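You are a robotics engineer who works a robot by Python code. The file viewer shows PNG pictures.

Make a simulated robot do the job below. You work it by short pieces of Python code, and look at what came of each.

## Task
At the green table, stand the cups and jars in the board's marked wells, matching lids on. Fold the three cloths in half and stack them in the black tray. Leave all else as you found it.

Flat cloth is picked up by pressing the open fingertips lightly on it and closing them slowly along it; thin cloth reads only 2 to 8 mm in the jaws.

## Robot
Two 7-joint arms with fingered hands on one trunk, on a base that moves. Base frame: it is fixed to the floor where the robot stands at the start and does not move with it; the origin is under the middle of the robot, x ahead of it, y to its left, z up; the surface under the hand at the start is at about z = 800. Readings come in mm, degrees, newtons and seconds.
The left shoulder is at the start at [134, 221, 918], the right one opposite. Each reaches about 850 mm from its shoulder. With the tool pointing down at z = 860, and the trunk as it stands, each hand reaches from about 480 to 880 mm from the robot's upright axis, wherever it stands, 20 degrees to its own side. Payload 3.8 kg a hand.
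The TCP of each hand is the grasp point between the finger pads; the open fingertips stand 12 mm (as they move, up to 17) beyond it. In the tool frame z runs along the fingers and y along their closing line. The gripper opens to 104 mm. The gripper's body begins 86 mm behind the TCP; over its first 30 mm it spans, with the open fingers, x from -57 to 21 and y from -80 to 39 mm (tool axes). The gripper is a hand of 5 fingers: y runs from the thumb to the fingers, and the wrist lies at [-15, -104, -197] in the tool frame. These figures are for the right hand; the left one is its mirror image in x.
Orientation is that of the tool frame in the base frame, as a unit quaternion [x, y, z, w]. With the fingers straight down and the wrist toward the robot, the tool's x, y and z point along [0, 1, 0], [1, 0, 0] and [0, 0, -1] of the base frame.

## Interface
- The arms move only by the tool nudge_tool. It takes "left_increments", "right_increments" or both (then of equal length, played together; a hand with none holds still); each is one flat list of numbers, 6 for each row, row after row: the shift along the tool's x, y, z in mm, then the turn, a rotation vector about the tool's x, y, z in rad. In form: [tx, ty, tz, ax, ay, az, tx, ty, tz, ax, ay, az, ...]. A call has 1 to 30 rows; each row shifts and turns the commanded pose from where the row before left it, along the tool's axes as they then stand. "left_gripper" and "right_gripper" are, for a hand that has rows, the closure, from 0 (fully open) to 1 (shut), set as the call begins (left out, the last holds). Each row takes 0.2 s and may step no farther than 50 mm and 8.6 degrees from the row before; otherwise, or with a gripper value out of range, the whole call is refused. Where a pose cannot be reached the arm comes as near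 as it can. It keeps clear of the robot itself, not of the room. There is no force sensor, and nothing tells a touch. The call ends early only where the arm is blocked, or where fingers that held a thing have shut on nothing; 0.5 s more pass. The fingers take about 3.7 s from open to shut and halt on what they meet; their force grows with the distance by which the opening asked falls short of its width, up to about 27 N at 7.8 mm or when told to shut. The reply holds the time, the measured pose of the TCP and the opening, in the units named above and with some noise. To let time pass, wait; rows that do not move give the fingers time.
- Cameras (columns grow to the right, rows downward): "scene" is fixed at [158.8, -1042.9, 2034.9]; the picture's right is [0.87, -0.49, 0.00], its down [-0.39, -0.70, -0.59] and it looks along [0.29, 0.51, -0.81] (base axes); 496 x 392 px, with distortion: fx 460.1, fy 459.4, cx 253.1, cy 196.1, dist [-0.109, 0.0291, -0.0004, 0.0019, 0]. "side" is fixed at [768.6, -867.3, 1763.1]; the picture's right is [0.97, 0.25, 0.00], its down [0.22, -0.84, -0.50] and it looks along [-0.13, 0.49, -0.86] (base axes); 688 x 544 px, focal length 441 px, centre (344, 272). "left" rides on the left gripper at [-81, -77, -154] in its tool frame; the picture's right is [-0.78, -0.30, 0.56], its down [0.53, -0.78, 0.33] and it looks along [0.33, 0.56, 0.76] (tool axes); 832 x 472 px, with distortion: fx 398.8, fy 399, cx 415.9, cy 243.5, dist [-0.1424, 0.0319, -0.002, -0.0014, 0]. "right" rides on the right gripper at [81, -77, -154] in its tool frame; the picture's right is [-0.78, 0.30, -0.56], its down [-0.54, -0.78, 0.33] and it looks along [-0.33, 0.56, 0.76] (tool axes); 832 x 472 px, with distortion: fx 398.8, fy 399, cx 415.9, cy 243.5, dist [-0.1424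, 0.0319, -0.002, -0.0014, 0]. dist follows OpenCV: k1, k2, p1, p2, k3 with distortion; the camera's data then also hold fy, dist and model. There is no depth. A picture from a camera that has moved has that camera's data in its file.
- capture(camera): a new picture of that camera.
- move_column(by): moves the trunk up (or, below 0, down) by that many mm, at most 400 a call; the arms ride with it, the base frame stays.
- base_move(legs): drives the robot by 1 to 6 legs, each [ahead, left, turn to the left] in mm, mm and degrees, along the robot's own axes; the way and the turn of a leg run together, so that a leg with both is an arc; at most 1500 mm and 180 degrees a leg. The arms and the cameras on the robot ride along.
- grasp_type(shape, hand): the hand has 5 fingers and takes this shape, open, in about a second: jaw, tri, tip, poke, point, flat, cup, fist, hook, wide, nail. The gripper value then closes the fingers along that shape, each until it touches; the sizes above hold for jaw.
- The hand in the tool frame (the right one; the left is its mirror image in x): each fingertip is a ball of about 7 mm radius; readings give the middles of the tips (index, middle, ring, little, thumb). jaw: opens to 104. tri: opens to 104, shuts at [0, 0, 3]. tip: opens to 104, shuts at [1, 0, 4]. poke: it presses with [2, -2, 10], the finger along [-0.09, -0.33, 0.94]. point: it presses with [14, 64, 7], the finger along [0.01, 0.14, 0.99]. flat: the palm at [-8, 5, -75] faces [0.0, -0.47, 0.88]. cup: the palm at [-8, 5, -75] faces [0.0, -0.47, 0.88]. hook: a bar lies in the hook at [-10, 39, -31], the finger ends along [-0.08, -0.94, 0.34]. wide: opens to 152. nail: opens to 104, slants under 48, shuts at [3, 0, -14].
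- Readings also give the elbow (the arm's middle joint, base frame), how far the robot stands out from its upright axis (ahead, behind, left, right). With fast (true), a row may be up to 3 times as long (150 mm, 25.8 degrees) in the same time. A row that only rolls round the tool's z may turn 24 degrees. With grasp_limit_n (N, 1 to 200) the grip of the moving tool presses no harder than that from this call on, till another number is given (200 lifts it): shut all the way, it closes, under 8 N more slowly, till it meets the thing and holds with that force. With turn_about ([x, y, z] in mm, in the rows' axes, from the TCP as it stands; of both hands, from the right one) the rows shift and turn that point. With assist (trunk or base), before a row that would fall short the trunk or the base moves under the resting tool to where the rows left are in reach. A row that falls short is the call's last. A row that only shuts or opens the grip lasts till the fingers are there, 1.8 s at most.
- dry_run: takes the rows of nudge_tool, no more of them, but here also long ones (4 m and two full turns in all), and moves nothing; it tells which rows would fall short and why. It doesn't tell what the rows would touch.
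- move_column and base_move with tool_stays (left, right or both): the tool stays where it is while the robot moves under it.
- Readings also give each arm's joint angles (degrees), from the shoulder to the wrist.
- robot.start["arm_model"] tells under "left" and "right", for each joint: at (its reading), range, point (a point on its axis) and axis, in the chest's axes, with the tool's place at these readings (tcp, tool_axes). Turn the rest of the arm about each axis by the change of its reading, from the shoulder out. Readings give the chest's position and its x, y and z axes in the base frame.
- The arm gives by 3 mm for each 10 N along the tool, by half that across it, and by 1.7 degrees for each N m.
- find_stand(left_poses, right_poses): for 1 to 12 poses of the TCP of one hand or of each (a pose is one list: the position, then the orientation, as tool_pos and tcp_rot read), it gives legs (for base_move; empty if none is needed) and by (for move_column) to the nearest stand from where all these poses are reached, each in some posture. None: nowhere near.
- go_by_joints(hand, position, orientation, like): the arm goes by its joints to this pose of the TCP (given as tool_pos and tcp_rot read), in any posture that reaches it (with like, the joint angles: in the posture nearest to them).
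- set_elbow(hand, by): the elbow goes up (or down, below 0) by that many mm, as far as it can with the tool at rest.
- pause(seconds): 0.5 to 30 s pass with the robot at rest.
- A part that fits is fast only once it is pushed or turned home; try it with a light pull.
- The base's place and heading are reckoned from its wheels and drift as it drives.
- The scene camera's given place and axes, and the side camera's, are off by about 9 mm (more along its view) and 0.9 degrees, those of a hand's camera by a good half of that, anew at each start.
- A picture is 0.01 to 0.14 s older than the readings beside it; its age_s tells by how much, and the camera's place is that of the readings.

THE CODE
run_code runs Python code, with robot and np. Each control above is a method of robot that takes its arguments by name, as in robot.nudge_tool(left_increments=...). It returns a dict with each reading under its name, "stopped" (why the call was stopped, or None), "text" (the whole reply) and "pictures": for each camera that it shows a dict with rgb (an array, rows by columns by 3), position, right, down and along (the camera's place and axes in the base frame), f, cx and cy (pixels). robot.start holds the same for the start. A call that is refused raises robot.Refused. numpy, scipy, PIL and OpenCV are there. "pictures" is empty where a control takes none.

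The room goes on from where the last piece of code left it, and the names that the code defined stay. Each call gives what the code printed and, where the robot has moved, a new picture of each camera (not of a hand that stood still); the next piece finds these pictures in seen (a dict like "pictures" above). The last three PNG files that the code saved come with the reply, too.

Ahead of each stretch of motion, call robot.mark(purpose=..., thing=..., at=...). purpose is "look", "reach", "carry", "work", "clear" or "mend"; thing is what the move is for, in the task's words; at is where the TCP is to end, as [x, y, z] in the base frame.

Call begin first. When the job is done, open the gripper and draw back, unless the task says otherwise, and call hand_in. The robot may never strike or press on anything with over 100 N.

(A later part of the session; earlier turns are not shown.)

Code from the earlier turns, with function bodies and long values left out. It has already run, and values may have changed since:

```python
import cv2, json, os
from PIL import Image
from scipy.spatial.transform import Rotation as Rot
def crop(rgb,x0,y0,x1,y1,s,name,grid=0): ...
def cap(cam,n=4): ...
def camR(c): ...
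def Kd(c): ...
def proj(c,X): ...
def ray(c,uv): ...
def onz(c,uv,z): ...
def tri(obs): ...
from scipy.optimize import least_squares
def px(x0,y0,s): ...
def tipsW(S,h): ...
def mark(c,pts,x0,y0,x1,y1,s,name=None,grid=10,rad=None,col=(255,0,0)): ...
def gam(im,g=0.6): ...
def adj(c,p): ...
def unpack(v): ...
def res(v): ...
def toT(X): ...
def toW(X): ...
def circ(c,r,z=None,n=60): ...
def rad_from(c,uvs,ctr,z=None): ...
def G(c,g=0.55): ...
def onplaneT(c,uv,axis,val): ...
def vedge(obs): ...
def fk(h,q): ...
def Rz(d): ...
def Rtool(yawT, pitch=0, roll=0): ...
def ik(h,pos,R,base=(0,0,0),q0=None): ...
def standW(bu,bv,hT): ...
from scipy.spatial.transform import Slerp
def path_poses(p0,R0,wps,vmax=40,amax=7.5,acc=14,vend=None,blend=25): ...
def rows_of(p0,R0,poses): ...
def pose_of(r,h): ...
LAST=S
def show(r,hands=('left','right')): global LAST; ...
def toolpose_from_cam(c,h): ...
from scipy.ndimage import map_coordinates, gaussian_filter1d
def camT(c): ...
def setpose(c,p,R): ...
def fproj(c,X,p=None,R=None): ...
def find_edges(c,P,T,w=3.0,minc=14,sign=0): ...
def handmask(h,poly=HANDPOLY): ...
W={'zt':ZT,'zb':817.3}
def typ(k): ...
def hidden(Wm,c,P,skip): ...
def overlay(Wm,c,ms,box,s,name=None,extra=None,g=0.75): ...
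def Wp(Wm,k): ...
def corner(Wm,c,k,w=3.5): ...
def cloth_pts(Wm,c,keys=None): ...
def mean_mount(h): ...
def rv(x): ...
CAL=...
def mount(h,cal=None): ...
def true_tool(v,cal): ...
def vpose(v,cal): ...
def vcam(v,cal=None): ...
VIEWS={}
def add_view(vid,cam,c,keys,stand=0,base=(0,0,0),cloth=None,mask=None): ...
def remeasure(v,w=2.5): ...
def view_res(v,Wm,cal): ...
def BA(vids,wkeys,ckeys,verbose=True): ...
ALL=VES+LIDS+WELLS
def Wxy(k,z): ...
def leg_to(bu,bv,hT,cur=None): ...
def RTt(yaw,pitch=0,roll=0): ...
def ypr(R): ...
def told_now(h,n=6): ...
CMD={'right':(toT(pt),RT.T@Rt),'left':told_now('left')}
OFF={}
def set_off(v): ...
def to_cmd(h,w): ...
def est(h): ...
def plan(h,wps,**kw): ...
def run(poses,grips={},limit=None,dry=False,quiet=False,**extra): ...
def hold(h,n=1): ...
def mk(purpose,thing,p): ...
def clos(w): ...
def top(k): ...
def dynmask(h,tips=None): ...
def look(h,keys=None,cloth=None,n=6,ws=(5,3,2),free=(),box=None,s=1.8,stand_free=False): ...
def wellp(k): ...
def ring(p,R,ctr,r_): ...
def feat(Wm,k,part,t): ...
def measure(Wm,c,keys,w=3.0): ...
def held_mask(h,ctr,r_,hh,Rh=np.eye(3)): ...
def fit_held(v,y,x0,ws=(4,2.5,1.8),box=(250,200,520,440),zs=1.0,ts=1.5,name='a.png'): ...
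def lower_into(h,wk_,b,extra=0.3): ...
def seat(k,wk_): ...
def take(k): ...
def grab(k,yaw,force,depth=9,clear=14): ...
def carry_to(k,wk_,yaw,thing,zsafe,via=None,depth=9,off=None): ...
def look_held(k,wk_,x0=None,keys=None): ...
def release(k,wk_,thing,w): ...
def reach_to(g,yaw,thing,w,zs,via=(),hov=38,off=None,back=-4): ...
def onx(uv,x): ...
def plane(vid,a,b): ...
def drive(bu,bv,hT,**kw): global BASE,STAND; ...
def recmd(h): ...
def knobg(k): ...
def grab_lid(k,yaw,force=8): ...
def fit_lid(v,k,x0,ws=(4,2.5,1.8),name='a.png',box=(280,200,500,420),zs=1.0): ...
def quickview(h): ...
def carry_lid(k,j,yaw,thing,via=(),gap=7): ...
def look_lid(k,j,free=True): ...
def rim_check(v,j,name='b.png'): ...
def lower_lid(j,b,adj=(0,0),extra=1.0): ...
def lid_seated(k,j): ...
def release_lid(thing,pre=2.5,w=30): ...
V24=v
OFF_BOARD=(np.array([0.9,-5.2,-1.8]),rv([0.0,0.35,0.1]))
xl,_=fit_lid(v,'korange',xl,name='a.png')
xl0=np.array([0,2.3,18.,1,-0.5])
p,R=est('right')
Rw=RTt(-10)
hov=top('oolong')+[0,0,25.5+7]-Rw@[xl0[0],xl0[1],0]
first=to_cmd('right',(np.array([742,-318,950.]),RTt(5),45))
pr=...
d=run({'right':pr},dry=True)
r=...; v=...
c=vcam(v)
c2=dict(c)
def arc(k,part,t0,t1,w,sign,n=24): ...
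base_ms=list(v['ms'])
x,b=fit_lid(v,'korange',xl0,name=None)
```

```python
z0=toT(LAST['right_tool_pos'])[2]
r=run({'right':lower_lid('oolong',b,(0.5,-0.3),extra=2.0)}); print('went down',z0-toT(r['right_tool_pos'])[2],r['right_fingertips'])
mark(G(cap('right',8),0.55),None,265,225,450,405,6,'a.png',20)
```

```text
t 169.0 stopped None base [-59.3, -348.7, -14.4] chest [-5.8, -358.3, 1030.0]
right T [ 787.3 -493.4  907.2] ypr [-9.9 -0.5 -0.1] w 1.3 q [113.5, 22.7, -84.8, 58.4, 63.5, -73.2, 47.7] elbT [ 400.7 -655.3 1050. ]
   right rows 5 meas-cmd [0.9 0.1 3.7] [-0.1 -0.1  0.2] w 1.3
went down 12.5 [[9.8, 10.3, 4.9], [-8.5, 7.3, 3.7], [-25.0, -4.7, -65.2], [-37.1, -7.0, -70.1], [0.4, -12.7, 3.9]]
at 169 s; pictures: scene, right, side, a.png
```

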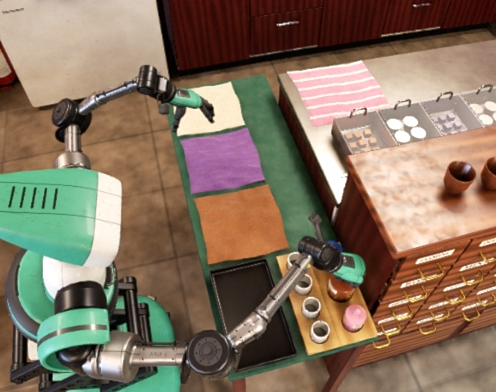

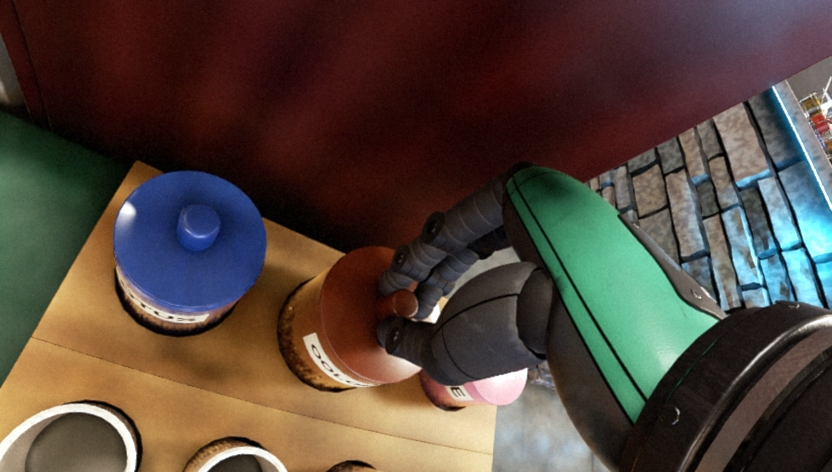

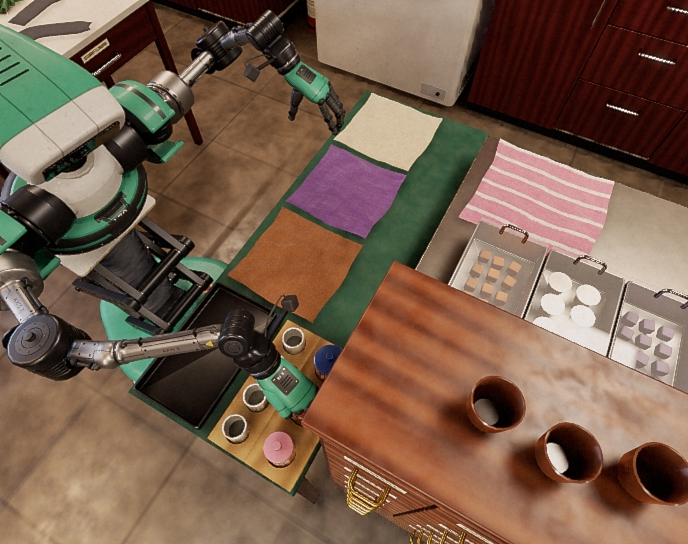

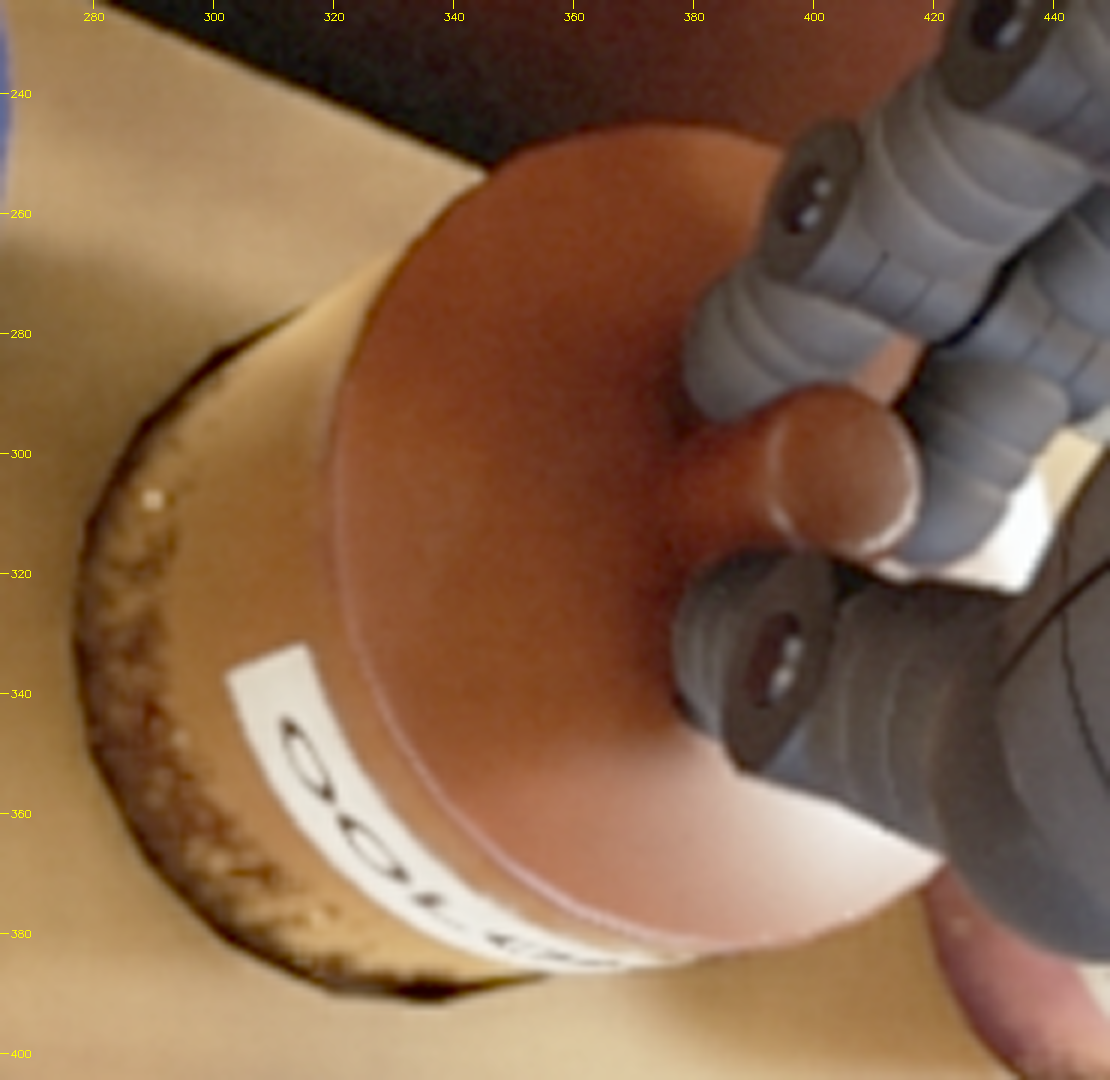

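```python
def fixedcam(name,n=8):
    q=camT(cap(name,n)); m=CAL[name]; return setpose(q,q['position']+q['R']@m[:3],q['R']@rv(m[3:]))
def ortho(c,u0,u1,v0,v1,z,s=2.5,g=0.8,grid=20,pts=None):
    us=u1-(np.arange(int((u1-u0)*s))+.5)/s; vs=v1-(np.arange(int((v1-v0)*s))+.5)/s; Vv,Uu=np.meshgrid(vs,us)
    X_=np.c_[Uu.ravel(),Vv.ravel(),np.full(Uu.size,z)]; uv=fproj(c,X_); Y=(X_-c['position'])@c['R']; bad=(Y[:,2]<10)|(np.hypot(Y[:,0],Y[:,1])>1.6*Y[:,2]); uv[bad]=-10
    uv=uv.reshape(*Uu.shape,2).astype(np.float32); im=np.ascontiguousarray(gam(cv2.remap(c['rgb'],uv[...,0],uv[...,1],cv2.INTER_CUBIC),g))
    if grid:
        for u in range(int(np.ceil(u0/grid))*grid,int(u1),grid):
            y=int((u1-u)*s); cv2.line(im,(0,y),(8,y),(255,255,0),1); cv2.putText(im,str(u),(10,y+4),cv2.FONT_HERSHEY_SIMPLEX,0.35,(255,255,0),1)
        for w_ in range(int(np.ceil(v0/grid))*grid,int(v1),grid):
            x_=int((v1-w_)*s); cv2.line(im,(x_,0),(x_,8),(255,255,0),1); cv2.putText(im,str(w_),(x_-13,20),cv2.FONT_HERSHEY_SIMPLEX,0.33,(255,255,0),1)
    if pts is not None:
        for p in np.atleast_2d(pts): cv2.circle(im,(int((v1-p[1])*s),int((u1-p[0])*s)),3,(255,0,0),1)
    return im
cs=vcam(VIEWS['side1'])
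def outline(c,k,z=804.5):
    cen=np.mean([Wp(W,k+a) for a in('NL','FL','FR','NR')],0); res_={}
    for n,(a,b_) in {'N':('NR','NL'),'F':('FR','FL'),'L':('NL','FL'),'R':('NR','FR')}.items():
        A,B=Wp(W,k+a),Wp(W,k+b_); s_=np.linspace(0.04,0.96,13); P=A+s_[:,None]*(B-A); P[:,2]=z
        e,nn,ok=find_edges(c,P,np.tile((B-A)/np.linalg.norm(B-A),(13,1)),3.5); Q=onz(c,e,z); res_[n]=Q
    return res_
OUT={}
for k in ['or','pu','cr']:
    o=OUT[k]=outline(cs,k); print(k,[toT(toW(Wp(W,k+a)))[:2] for a in('NL','FL','FR','NR')])
    print(' N',o['N'][:,0],'\n F',o['F'][:,0],'\n mid',(o['N'][:,0]+o['F'][:,0])/2,'\n L',o['L'][:,1],'\n R',o['R'][:,1])
Image.fromarray(ortho(cs,400,730,-670,-40,804.5,2.3)).save('a.png')
a=ortho(cs,425,635,-665,-330,823,2.4,g=0.45); b_=ortho(vcam(VIEWS['scene1']),425,635,-665,-330,823,2.4,g=0.45); c_=ortho(vcam(V24),425,635,-665,-330,823,2.4,g=0.45); d_=ortho(vcam(VIEWS['right14']),425,635,-665,-330,823,2.4,g=0.45)
Image.fromarray(np.vstack([np.hstack([a,b_]),np.hstack([c_,d_])])).save('b.png')
```

```text
or [array([441.9, -67.1]), array([696.9, -71. ]), array([ 693.7, -321.1]), array([ 441.1, -317.2])]
 N [442.1 445.9 447.7 449.6 449.5 449.2 447.9 447.2 449.  450.7 451.2 447.7 445. ] 
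 F [695.1 701.6 695.8 697.8 700.  702.2 703.2 702.6 700.5 698.3 696.7 696.6 707.5] 
 mid [568.6 573.7 571.7 573.7 574.8 575.7 575.5 574.9 574.7 574.5 573.9 572.2 576.3] 
 L [-67.8 -69.  -68.8 -71.1 -71.3 -71.8 -72.8 -74.2 -73.7 -72.8 -73.3 -72.7 -71.1] 
 R [-317.2 -317.9 -317.5 -319.4 -322.  -323.6 -325.9 -326.1 -325.5 -324.8 -322.3 -321.9 -322. ]
pu [array([439., 204.]), array([694.4, 201.6]), array([691.2, -50.4]), array([437.4, -46.8])]
 N [439.8 442.6 444.8 445.7 445.  444.9 444.8 445.8 445.8 444.8 445.5 444.  440.8] 
 F [690.6 690.7 690.1 693.2 697.  699.5 700.5 699.7 697.4 694.9 693.1 692.  692.5] 
 mid [565.2 566.6 567.4 569.4 571.  572.2 572.7 572.7 571.6 569.9 569.3 568.  566.7] 
 L [203.7 202.  203.7 219.7 217.6 216.  214.  213.1 215.4 216.4 216.7 199.9 203. ] 
 R [-46.9 -47.8 -48.5 -50.5 -52.6 -54.6 -57.1 -58.5 -56.9 -54.4 -52.  -49.5 -49.2]
cr [array([435.1, 474.7]), array([689.4, 473. ]), array([688.6, 220.4]), array([433.4, 225. ])]
 N [435.3 437.6 440.4 441.8 442.4 441.8 441.1 441.7 442.  442.9 442.6 440.7 437.9] 
 F [687.4 687.6 688.6 690.8 693.8 695.7 696.3 696.1 694.6 692.3 691.2 690.  689.7] 
 mid [561.3 562.6 564.5 566.3 568.1 568.7 568.7 568.9 568.3 567.6 566.9 565.3 563.8] 
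 L [472.7 470.2 471.1 470.5 471.6 470.7 470.2 471.  468.2 465.3 466.5 467.3 471.6] 
 R [224.9 224.7 222.3 219.9 217.7 216.  214.1 213.3 215.2 216.5 216.1 217.7 219.2]
at 169 s; pictures: a.png, b.png
```

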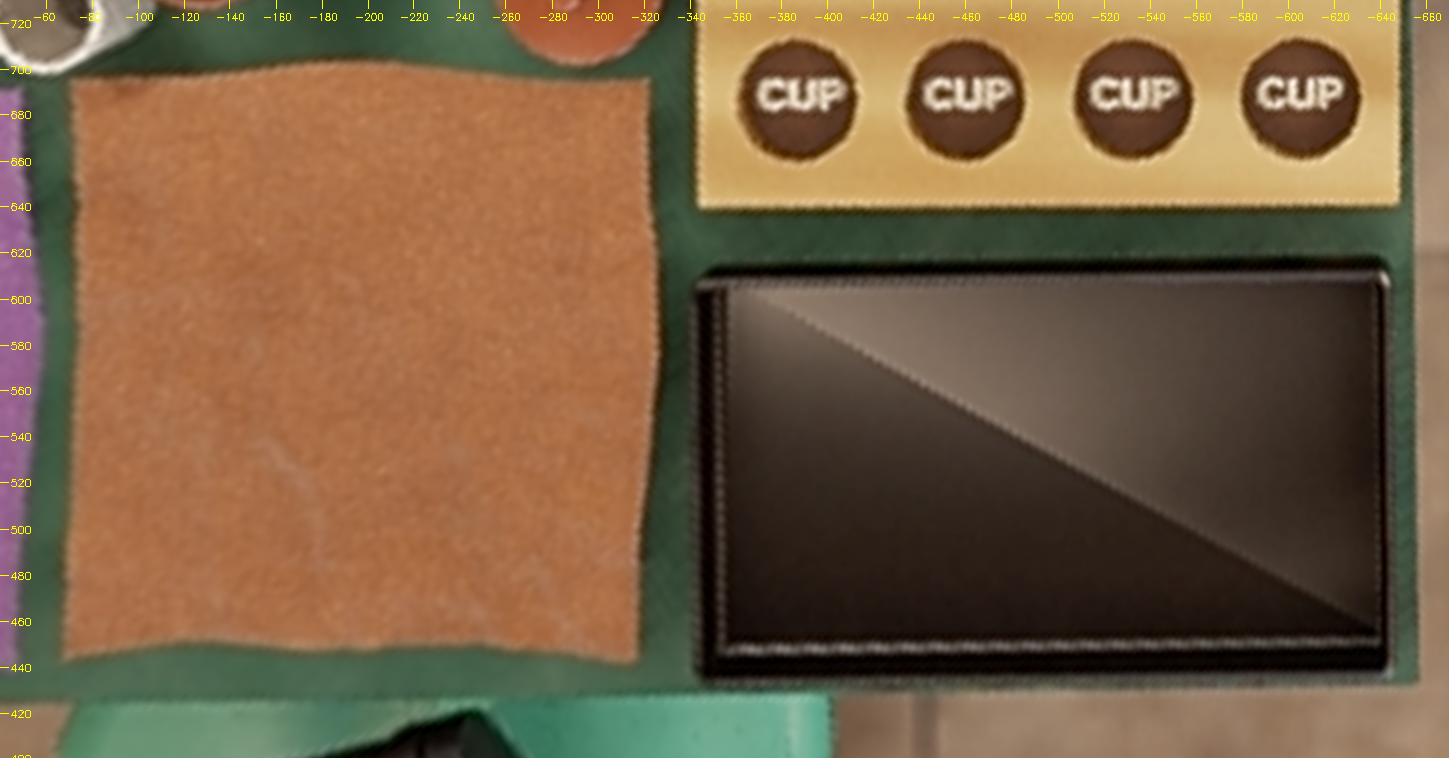

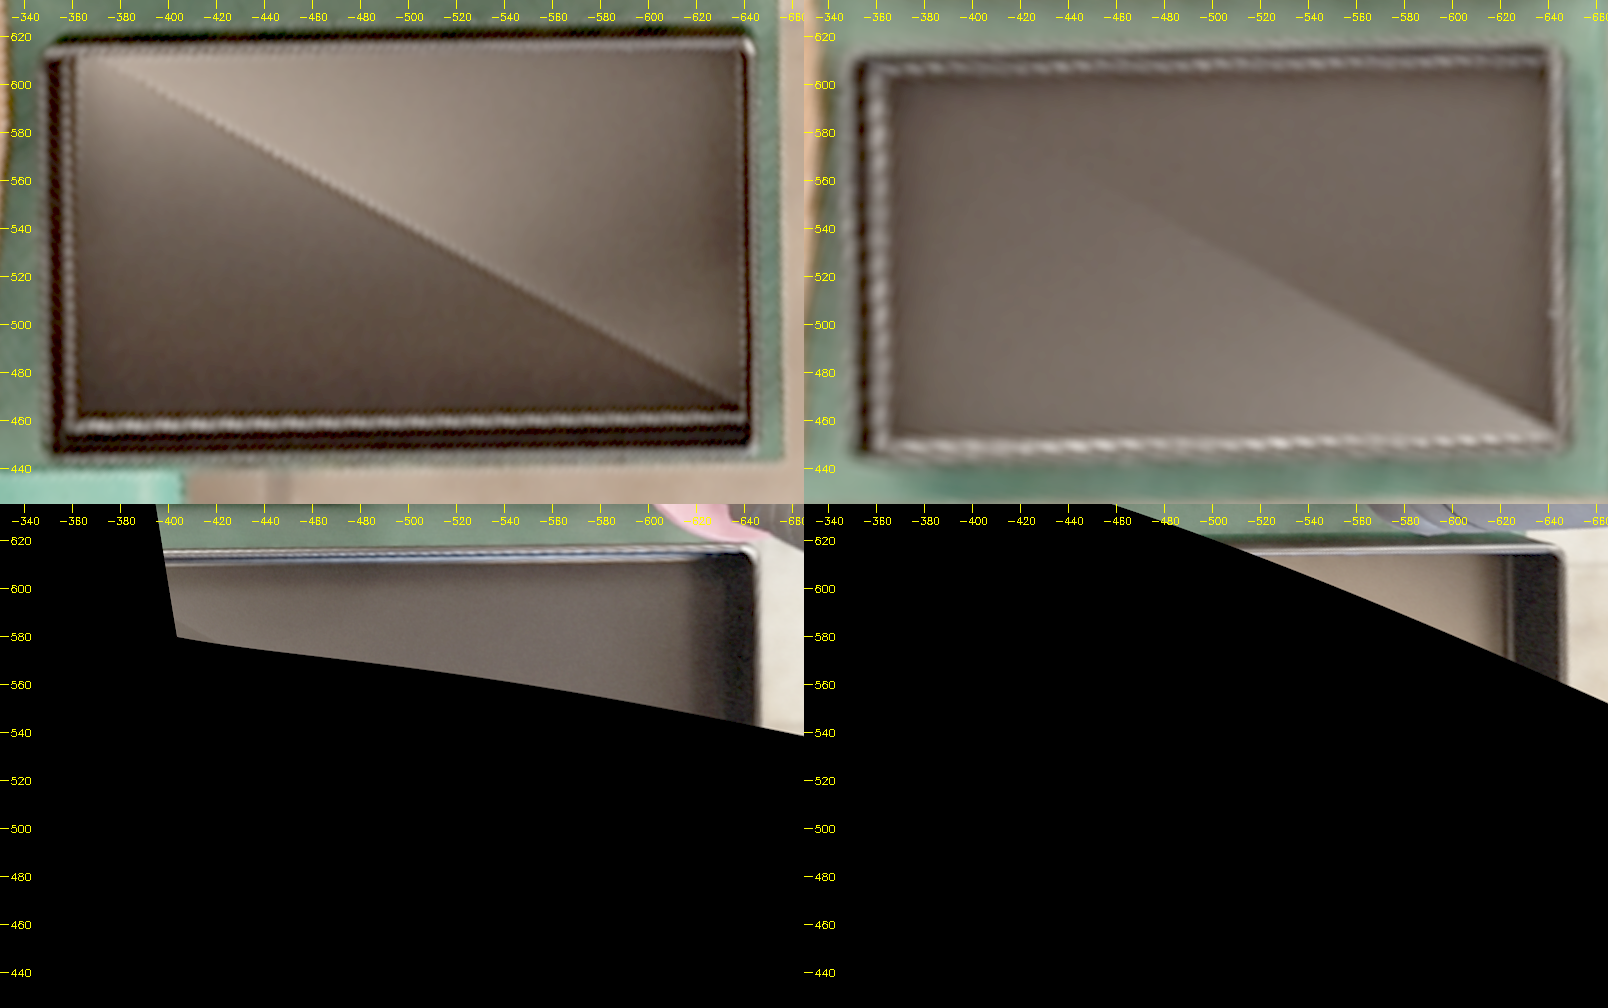

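```python
lid_seated('korange','oolong'); ALL.remove('oolong')
ROLL=6.
def Rh(h,pitch=2.,yaw=3.): 
    sg=1 if h=='right' else -1; return RTt(sg*yaw,pitch,sg*ROLL)
def both(wr,wl,**kw):
    """same timing for both hands"""
    a=plan('right',wr,**kw); b_=plan('left',wl,**kw); n=max(len(a),len(b_))
    def rs(h,p):
        if len(p)==n: return p
        P=[CMD[h]]+p; t=np.linspace(0,len(p),n+1)[1:]; sl=Slerp(np.arange(len(P)),Rot.from_matrix(np.array([q[1] for q in P]))); X_=np.array([q[0] for q in P])
        return [(np.array([np.interp(x,np.arange(len(P)),X_[:,j]) for j in range(3)]),sl(x).as_matrix()) for x in t]
    return {'right':rs('right',a),'left':rs('left',b_)}
OFF['right']=(np.array([0.5,-3.0,-2.0]),rv([-0.2,0.3,0.3]))
def dry_pts(seq):
    ps={h:[to_cmd(h,w) for w in seq[h]] for h in seq}; d=robot.dry_run(**{h+'_increments':rows_of(*CMD[h],ps[h]) for h in seq}); print({k:v for k,v in d.items() if k not in('pictures','text','stopped') and 'fingertips' not in k})
def pair(u,v_,z,half=103,pitch=2.): return {'right':(np.array([u,v_-half,z],float),Rh('right',pitch)),'left':(np.array([u,v_+half,z],float),Rh('left',pitch))}
p,R=est('right'); pl_,Rl_=est('left')
first={'right':(np.array([740,-450,950.]),RTt(-5)),'left':(np.array([520,0,980.]),RTt(0))}
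for tail in [[pair(470,-497,950),pair(520,-497,900),pair(585,-497,825,pitch=-15)],[pair(600,-497,950),pair(540,-497,900),pair(478,-497,825,pitch=8)]]:
    sq=[first,pair(573,-199,860),pair(573,-199,816),pair(573,-199,965),pair(540,-350,965)]+tail
    dry_pts({h:[s_[h] for s_ in sq] for h in('right','left')})
```

```text
{'every row is in reach': ''}
{'right hand would fall short': 'row 8 (row 8: joint 4 at its end (1 is at the shoulder); short by 16.0 mm and 1.0 degrees; the last pose is in reach with the trunk moved by 50.0 mm; with assist the robot looks for a place from which the rows are in reach)'}
at 169 s; pictures: scene, side
```

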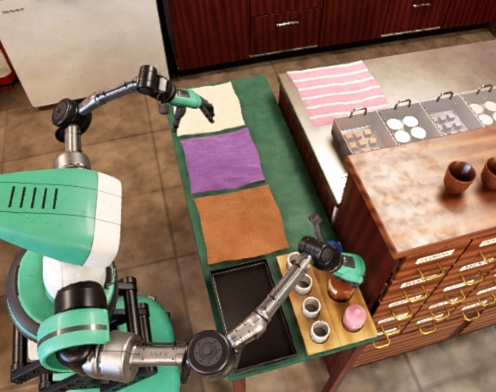

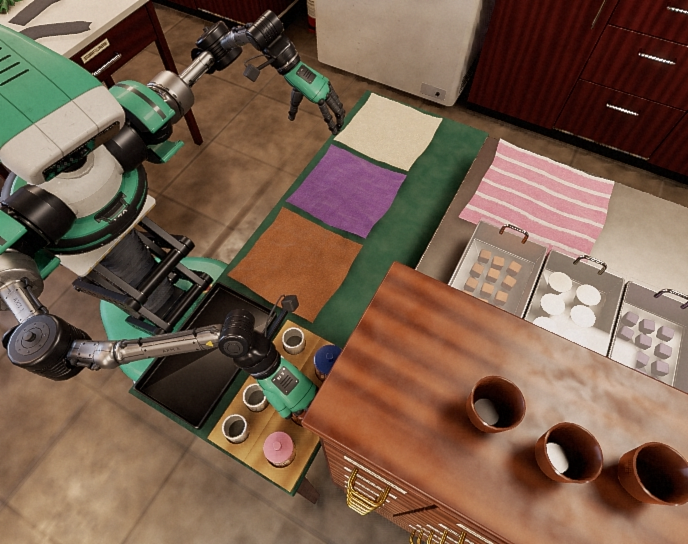

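```python
offr=OFF['right']; OFF['right']=(np.array([1.6,-4.9,-1.4]),offr[1])
release_lid('brown lid of the OOLONG jar',pre=2.0)
p,R=est('right'); OFF['right']=offr; p,R=est('right')
g=pair(573,-199,845)
robot.mark(purpose='reach',thing='orange cloth',at=[round(float(x),1) for x in toW([573,-302,816])])
r=robot.grasp_type(shape='tri',hand='left'); show(r,('left',))
ps=both([(p+[-4,0,42],R,22),(np.array([640,-360,925.]),Rh('right'),60),g['right']],[(np.array([560,-70,930.]),Rh('left'),60),g['left']],vmax=38,acc=10,vend=6)
d=run(ps,dry=True)
if 'every row is in reach' in d:
    r=run(ps,grips={'right':clos(50),'left':clos(50)}); print(r['right_fingertips'],r['left_fingertips'])
```

```text
t 170.3 stopped None base [-59.3, -348.7, -14.4] chest [-5.6, -358.3, 1029.9]
   right rows 4 meas-cmd [ 0.7 -0.5  2.1] [-0.3  0.   0.2] w 31.0
t 171.2 stopped None base [-59.3, -348.7, -14.4] chest [-5.6, -358.3, 1029.9]
left T [ 483.1   53.7 1015.6] ypr [ 6.6 -0.3  0. ] w 102.1 q [99.8, 95.7, -46.8, 118.7, 89.0, -88.4, 30.1] elbT [ 118.4  164.9 1038.9]
14 rows; [('every row is in reach', '')]
t 174.5 stopped None base [-59.3, -348.7, -14.4] chest [-5.6, -358.3, 1029.8]
right T [ 572.5 -298.7  848.4] ypr [ 2.5 -2.4  5.9] w 49.7 q [109.6, 24.1, -88.6, 108.5, 53.9, -81.4, 86.2] elbT [ 400.4 -661.7 1029.2]
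left T [571.2 -96.3 841. ] ypr [-2.5 -2.1 -6.1] w 49.8 q [81.9, 77.6, -60.1, 123.7, 64.7, -64.7, 48.1] elbT [208.7 152.  993. ]
   right rows 14 meas-cmd [0.  0.3 1.4] [-0.3 -0.1 -0.2] w 49.7
   left rows 14 meas-cmd [-0.5 -1.   0.2] [ 0.2 -0.1  0.2] w 49.8
[[8.8, 32.3, 4.5], [-8.3, 31.7, 3.6], [-25.1, -7.0, -56.2], [-35.9, -7.6, -61.6], [-0.7, -32.9, 2.6]] [[-8.7, 32.3, 3.8], [8.8, 31.9, 3.9], [25.5, -6.6, -55.1], [35.6, -8.2, -61.7], [-0.6, -32.4, 3.2]]
at 175 s; pictures: scene, right, left, side
```

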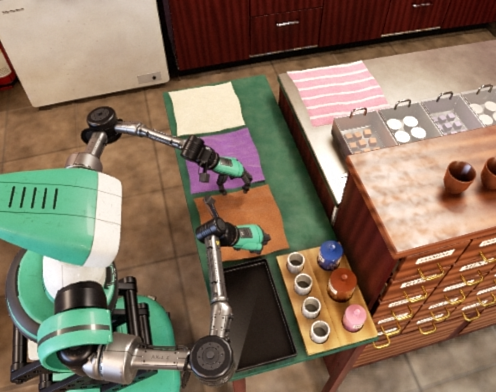

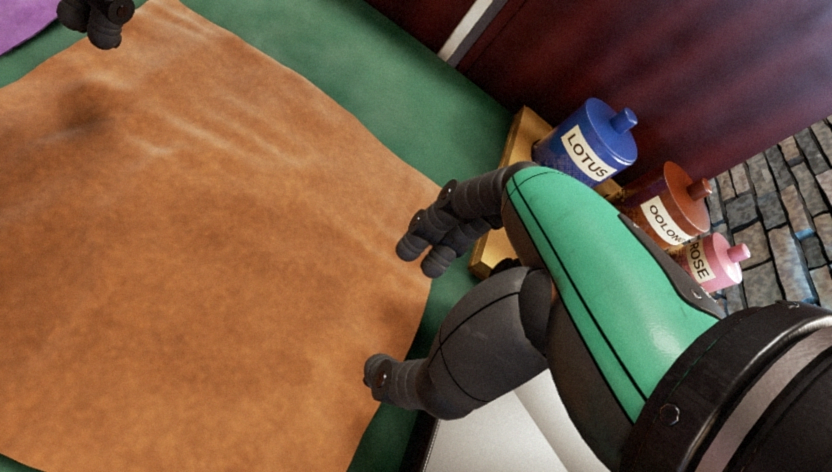

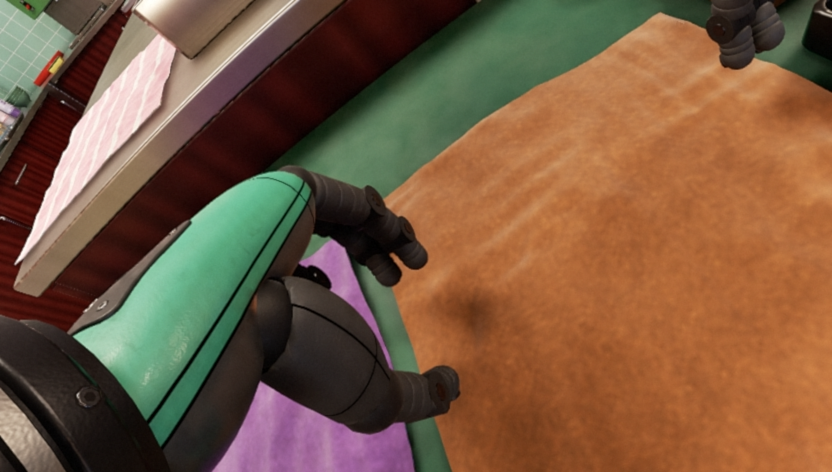

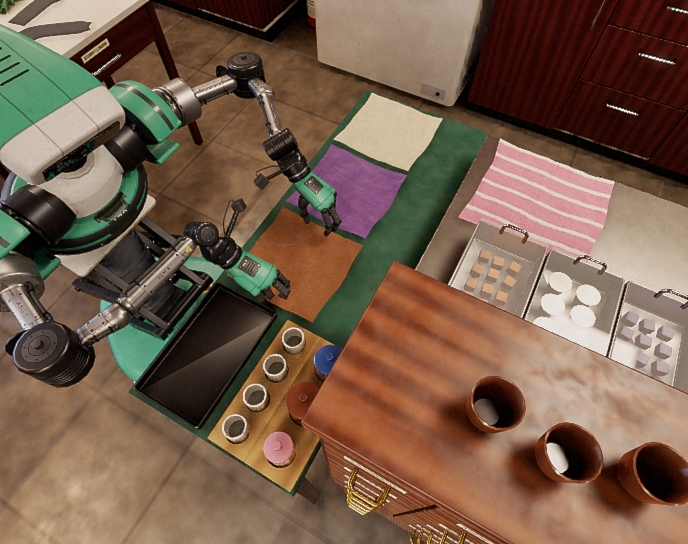

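```python
def estcam(h,n=6):
    q=camT(cap(h,n)); p,R=est(h); Rc,tc=mount(h); c=setpose(q,p+R@tc,R@Rc); c['mask']=dynmask(h); return c
def tipsT(h): p,R=est(h); return p+np.array(LAST[h+'_fingertips'])[[0,1,4]]@R.T
def edge_pts(k): o=OUT[k]; return np.concatenate([o[n] for n in 'NFLR'])
cR,cL=estcam('right'),estcam('left')
pts=np.r_[tipsT('right'),tipsT('left'),edge_pts('or')]
a=ortho(cR,420,720,-350,-40,804.5,2.5,pts=pts); b_=ortho(cL,420,720,-350,-40,804.5,2.5,pts=pts); Image.fromarray(np.hstack([a,b_])).save('a.png')
print(tipsT('right'),tipsT('left'))
mark(G(cR,0.7),None,520,70,780,310,4.5,'b.png',20)
```

```text
[[ 604.9 -291.1  842.6]
 [ 605.2 -308.2  841.7]
 [ 540.3 -304.1  841.2]] [[ 604.9 -106.7  843.3]
 [ 605.4  -89.3  841.3]
 [ 540.7  -95.2  840.8]]
at 175 s; pictures: a.png, b.png
```

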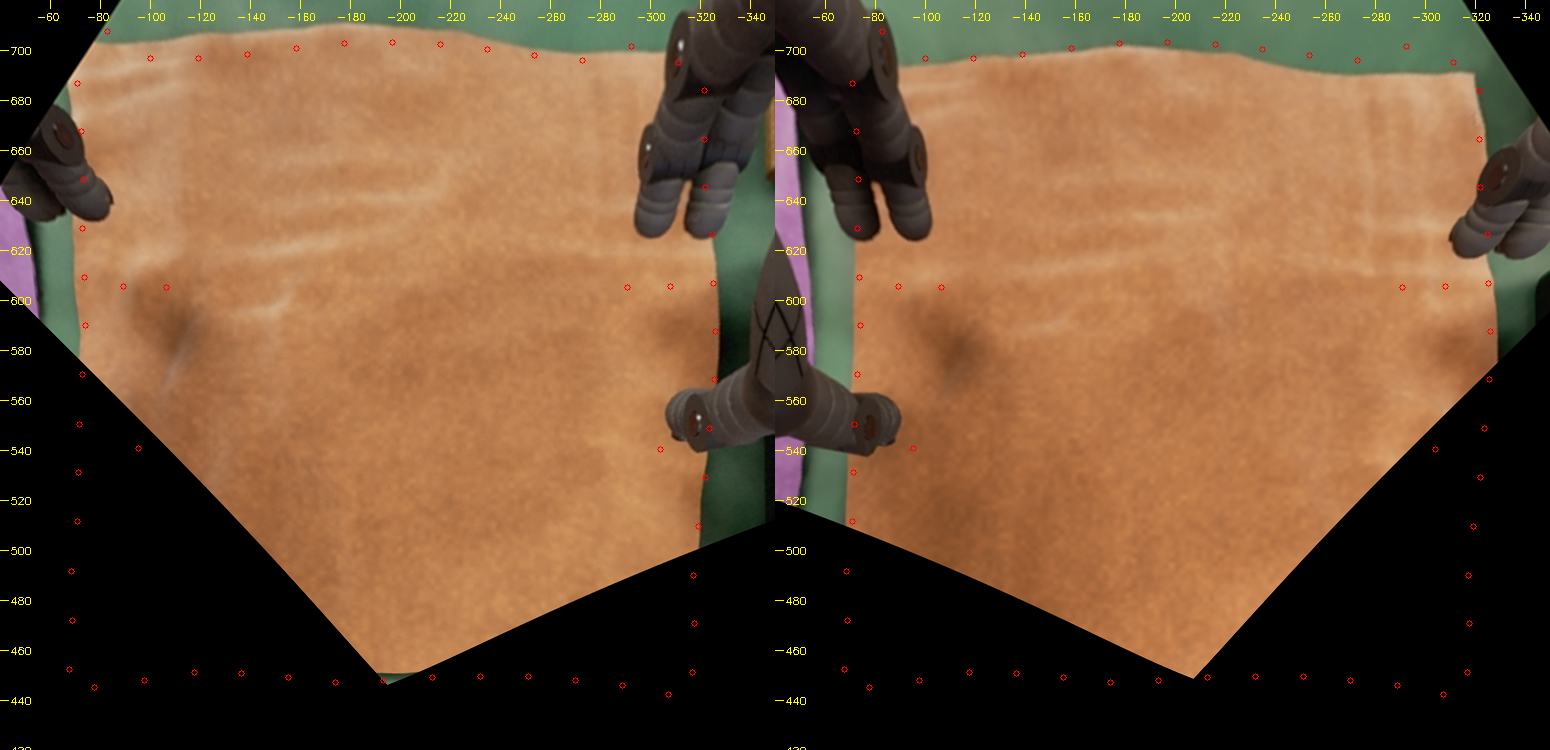

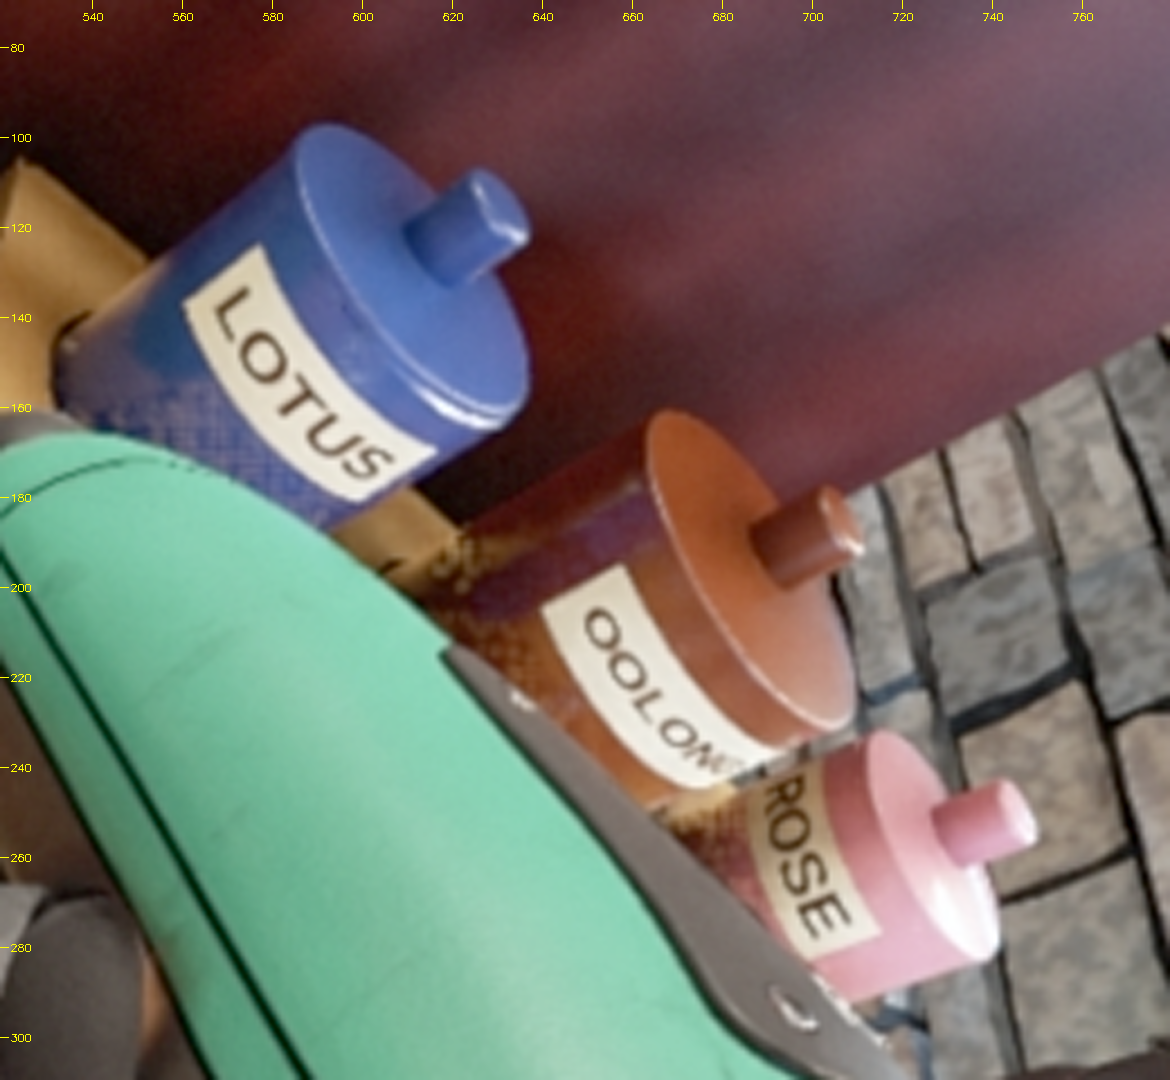

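```python
def clothness(rgb,k):
    f=rgb.astype(float); s_=f.sum(2)+20
    return {'or':(f[...,0]-f[...,1])/s_*600,'pu':(f[...,0]+f[...,2]-2*f[...,1])/s_*400,'cr':np.clip(f[...,0]-0.3*f[...,1],0,255)}[k]+100
def cedge(c,k):
    q=dict(c); g_=clothness(c['rgb'],k); q['rgb']=np.stack([g_,g_*0,g_*0],-1); return q
def dense_outline(views,k,z=804.3):
    res_={}
    for n,(a,b_) in {'N':('NL','NR'),'F':('FR','FL'),'L':('FL','NL'),'R':('NR','FR')}.items():
        A,B=Wp(W,k+a),Wp(W,k+b_); s_=np.linspace(0.03,0.97,40); P=A+s_[:,None]*(B-A); P[:,2]=z; T=(B-A)/np.linalg.norm(B-A); T[2]=0; nrm=np.cross(T,[0,0,1.]); acc=[]
        for c in views:
            mmpx=np.linalg.norm(P.mean(0)-c['position'])/c['f']; q=cedge(c,k)
            e,nn,ok=find_edges(q,P,np.tile(T,(40,1)),min(12,11/mmpx),minc=4); ok&=~hidden0(c,P); d_=(onz(c,e,z)-P)@nrm; d_[~ok]=np.nan; acc.append(d_)
        d_=np.nanmedian(acc,0); g_=np.isfinite(d_); d_=np.interp(s_,s_[g_],d_[g_]); from scipy.ndimage import median_filter; d_=gaussian_filter1d(median_filter(d_,5,mode='nearest'),1,mode='nearest')
        res_[n]=P+d_[:,None]*nrm
    return res_
def hidden0(c,P): return np.zeros(len(P),bool)
refv=[vcam(VIEWS[k]) for k in['side1','scene1','right0','right1','left1','left26']]+[vcam(VIEWS['left0'])]
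OUT={k:dense_outline(refv,k) for k in['or','pu','cr']}
def fit_to_outline(h,ks,c=None):
    c=c or estcam(h); d=np.zeros(3)
    for w_ in (14,7,3):
        ms=[]; cc=setpose(c,c['position']+d,c['R'])
        for k in ks:
            for n,P in OUT[k].items():
                T=np.gradient(P,axis=0); T/=np.linalg.norm(T,axis=1,keepdims=True); e,nn,ok=find_edges(cedge(cc,k),P,T,w_,minc=5); ms.append((P[ok],e[ok],nn[ok]))
        P,e,nn=[np.concatenate(x) for x in zip(*ms)]
        def f(x):
            r_=((fproj(c,P,c['position']+x[:3],rv(x[3:])@c['R'])-e)*nn).sum(1)/1.2; return np.r_[np.sign(r_)*np.sqrt(np.log1p(r_*r_)),x/[4,4,3,.2,.2,.2]]
        s=least_squares(f,np.r_[d,0,0,0]); d=s.x[:3]
    p,R=est(h); dt=c['position']+d+rv(s.x[3:])@(p-c['position'])-p
    print(h,[len(m[0]) for m in ms],'cam shift',s.x,'tcp shift',dt,'res',round(float(np.median(np.abs(s.fun[:-6]))*1.2),2)); return dt,setpose(c,c['position']+d,rv(s.x[3:])@c['R'])
dR,cR2=fit_to_outline('right',['or'],cR); dL,cL2=fit_to_outline('left',['or','pu'],cL)
pts=np.r_[tipsT('right')+dR,tipsT('left')+dL,edge_pts('or')]
a=ortho(cR2,420,720,-350,-40,804.3,2.5,pts=pts); b_=ortho(cL2,420,720,-350,-40,804.3,2.5,pts=pts); Image.fromarray(np.hstack([a,b_])).save('a.png')
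for k in OUT:
    o=OUT[k]; print(k,'N',o['N'][::5,0],'F',o['F'][::-1][::5,0],'L mid',o['L'][18:22,1].mean(),'R mid',o['R'][18:22,1].mean())
```

```text
right [1, 31, 11, 11] cam shift [-3.3 -2.5 -1.2 -0.   0.1  0.1] tcp shift [-3.6 -2.5 -1.4] res 0.53
left [0, 30, 11, 12, 0, 0, 0, 8] cam shift [ 4.8 -0.7 -1.5 -0.1 -0.   0. ] tcp shift [ 4.8 -1.  -1.6] res 0.4
or N [442.8 447.1 448.7 447.4 446.5 447.5 447.3 444.2] F [699.1 699.5 701.  704.5 705.  700.9 695.9 702.2] L mid -71.40598234071955 R mid -328.8587219310048
pu N [439.4 443.3 445.  444.1 443.2 443.7 443.5 440.6] F [695.4 695.7 696.  698.1 699.2 696.6 694.8 693.4] L mid 198.95109377264362 R mid -55.98512651850299
cr N [436.9 441.  442.7 441.9 440.9 441.4 441.2 437.8] F [689.6 690.2 691.5 694.9 696.  693.3 689.5 688. ] L mid 470.06121630085767 R mid 215.65763782615903
at 175 s; pictures: a.png
```

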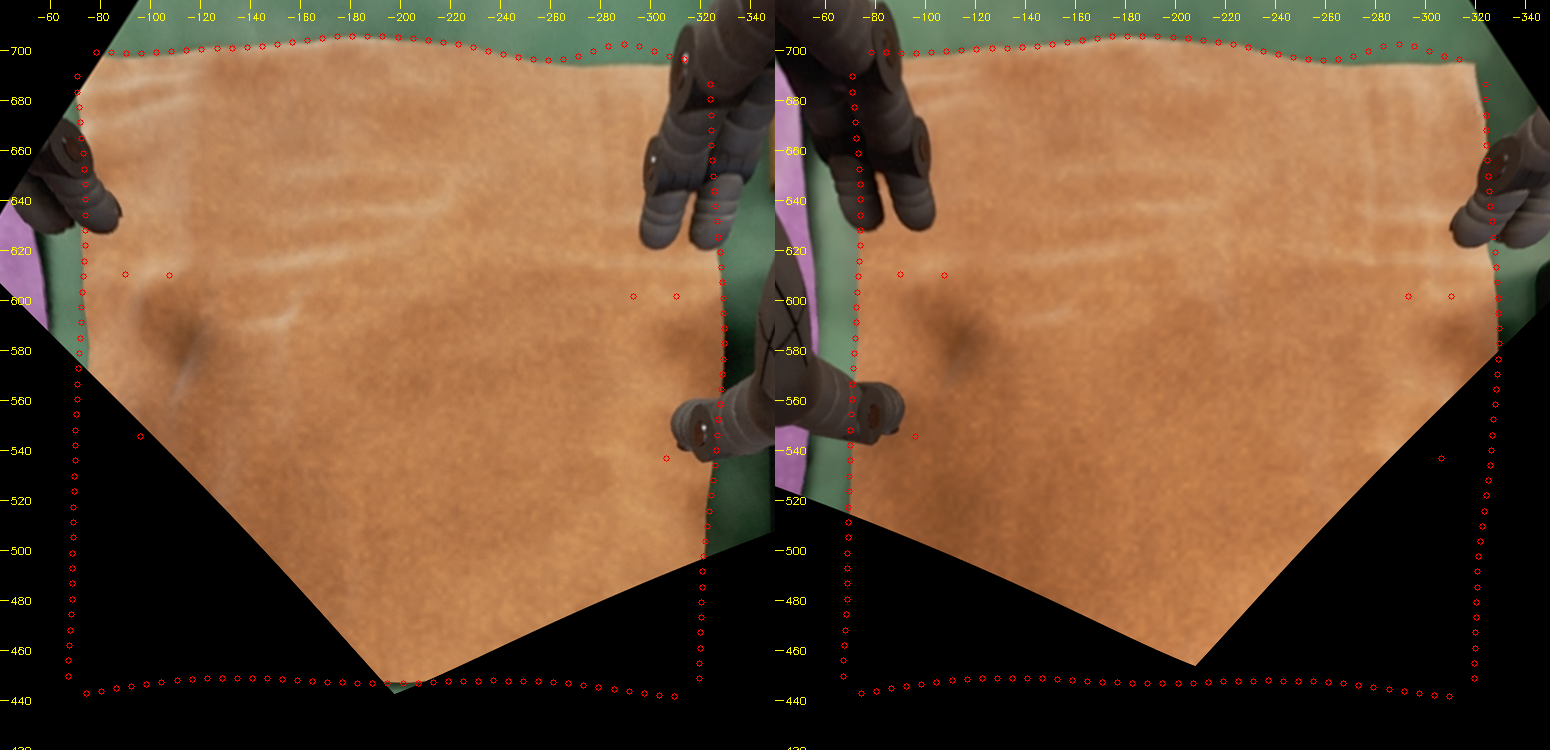

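```python
OFF['right']=(OFF['right'][0]+dR,OFF['right'][1]); OFF['left']=(OFF['left'][0]+dL,OFF['left'][1]); print(OFF['right'][0],OFF['left'][0])
def mc(h,n=6): return told_now(h,n)[0]-CMD[h][0]
m0={h:mc(h) for h in CMD}; print(m0)
gR=np.array([569,-303,813.7]); gL=np.array([571.5,-98,813.7])
ps=both([(gR+[0,0,14],Rh('right'),6),(gR,Rh('right'))],[(gL+[0,0,14],Rh('left'),6),(gL,Rh('left'))],vmax=10,acc=5,vend=1.5)
r=run(ps); print({h:mc(h)-m0[h] for h in CMD}); print(r['right_fingertips'],r['left_fingertips'])
```

```text
[-3.1 -5.5 -3.4] [ 6.1 -1.6  2.7]
{'right': array([-0.3, -0.5,  0.7]), 'left': array([ 0.1, -1.7,  0.7])}
t 176.4 stopped None base [-59.3, -348.7, -14.4] chest [-5.6, -358.3, 1029.8]
right T [ 572.5 -297.8  818.9] ypr [ 2.5 -2.4  5.9] w 49.9 q [106.7, 23.9, -90.6, 108.5, 50.2, -79.7, 87.7] elbT [ 400.4 -661.8 1014. ]
left T [564.9 -96.8 811.4] ypr [-2.5 -2.1 -6.1] w 49.8 q [78.3, 78.9, -61.9, 125.0, 60.8, -60.8, 50.2] elbT [201.8 154.3 989.9]
   right rows 6 meas-cmd [ 0.4 -0.3  1.8] [-0.3 -0.1 -0.2] w 49.9
   left rows 6 meas-cmd [-0.4 -0.5  0.4] [ 0.2 -0.1  0.2] w 49.8
{'right': array([ 0.1, -0.5,  0.7]), 'left': array([-0. ,  0.6,  0.2])}
[[8.8, 32.3, 4.5], [-8.3, 31.7, 3.6], [-25.1, -7.0, -56.2], [-35.9, -7.6, -61.6], [-0.7, -32.9, 2.6]] [[-8.7, 32.3, 3.8], [8.8, 31.9, 3.9], [25.5, -6.6, -55.1], [35.6, -8.2, -61.7], [-0.6, -32.4, 3.2]]
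at 176 s; pictures: scene, right, left, side
```

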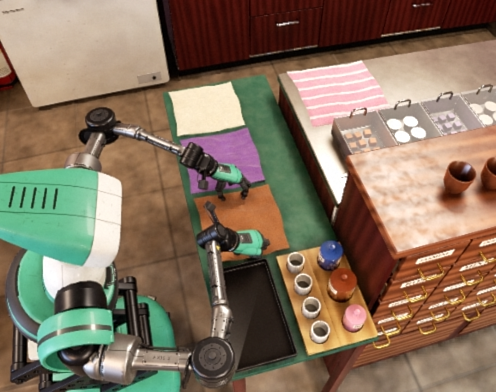

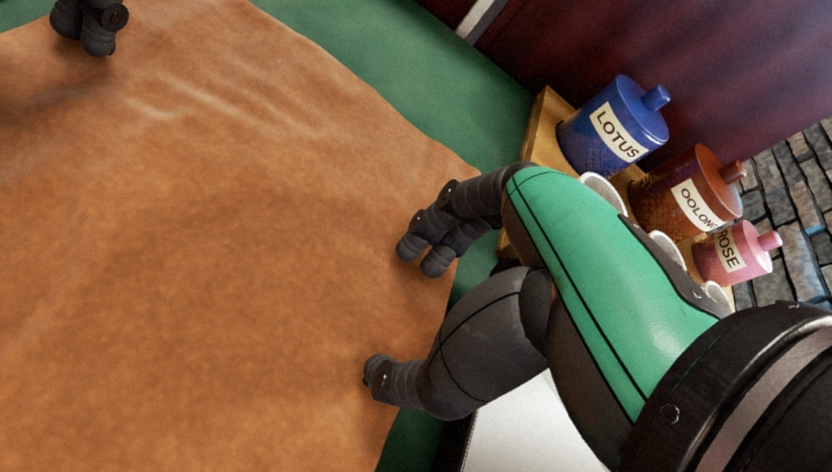

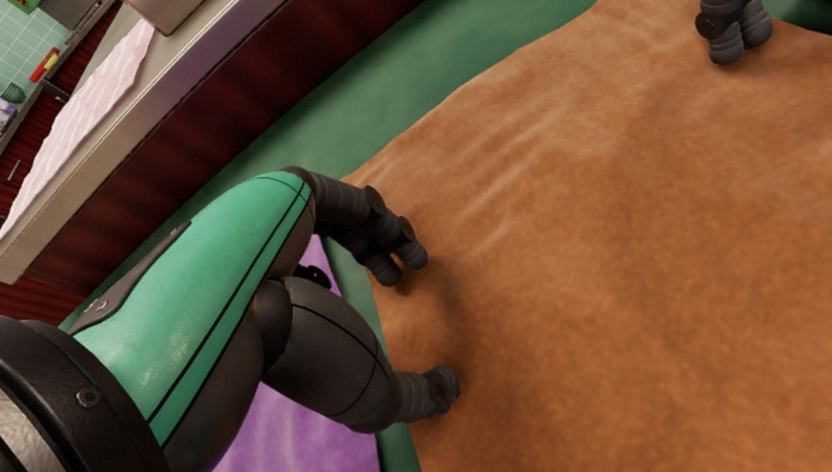

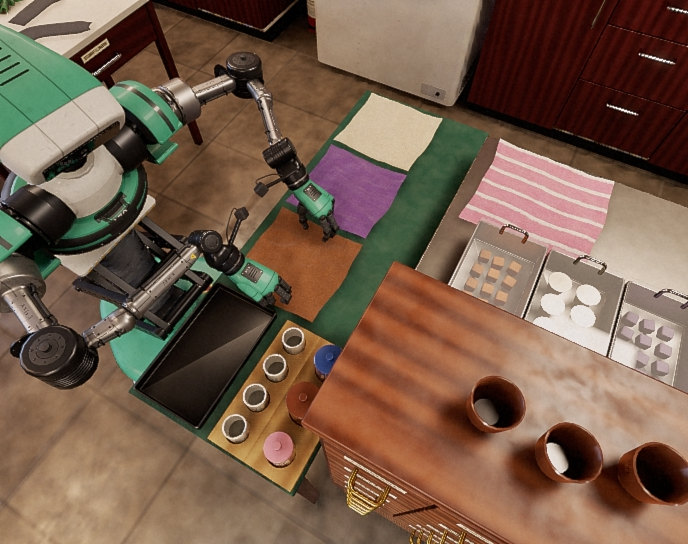

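```python
def shift(dr,dl,n=2,**kw):
    return run({h:[(CMD[h][0]+np.array(d,float)*(i+1)/n,CMD[h][1]) for i in range(n)] for h,d in(('right',dr),('left',dl))},**kw)
m1={h:mc(h) for h in CMD}
r=shift([0,0,-3],[0,0,-3]); print({h:mc(h)-m1[h] for h in CMD}); print(r['right_fingertips'],r['left_fingertips'])
```

```text
t 177.3 stopped None base [-59.3, -348.7, -14.4] chest [-6.2, -358.3, 1030.0]
right T [ 572.3 -297.6  818.6] ypr [ 2.5 -2.2  6. ] w 50.7 q [106.5, 23.9, -90.5, 108.3, 50.3, -79.6, 87.6] elbT [ 400.6 -661.8 1013. ]
left T [565.  -97.  810.5] ypr [-2.5 -2.  -6.2] w 50.0 q [78.2, 78.7, -61.9, 124.8, 60.7, -60.7, 50.1] elbT [202.2 153.4 990. ]
   right rows 2 meas-cmd [ 0.2 -0.   4.5] [-0.2  0.1 -0.2] w 50.7
   left rows 2 meas-cmd [-0.4 -0.7  2.5] [ 0.1 -0.1  0.2] w 50.0
{'right': array([-0.1,  0.3,  2.6]), 'left': array([-0.2,  0.1,  2.1])}
[[8.8, 32.3, 4.5], [-8.3, 31.7, 3.6], [-25.1, -7.0, -56.2], [-35.9, -7.6, -61.6], [-0.7, -32.9, 2.6]] [[-8.7, 32.3, 3.8], [8.8, 31.9, 3.9], [25.5, -6.6, -55.1], [35.6, -8.2, -61.7], [-0.6, -32.4, 3.2]]
at 177 s; pictures: scene, side
```

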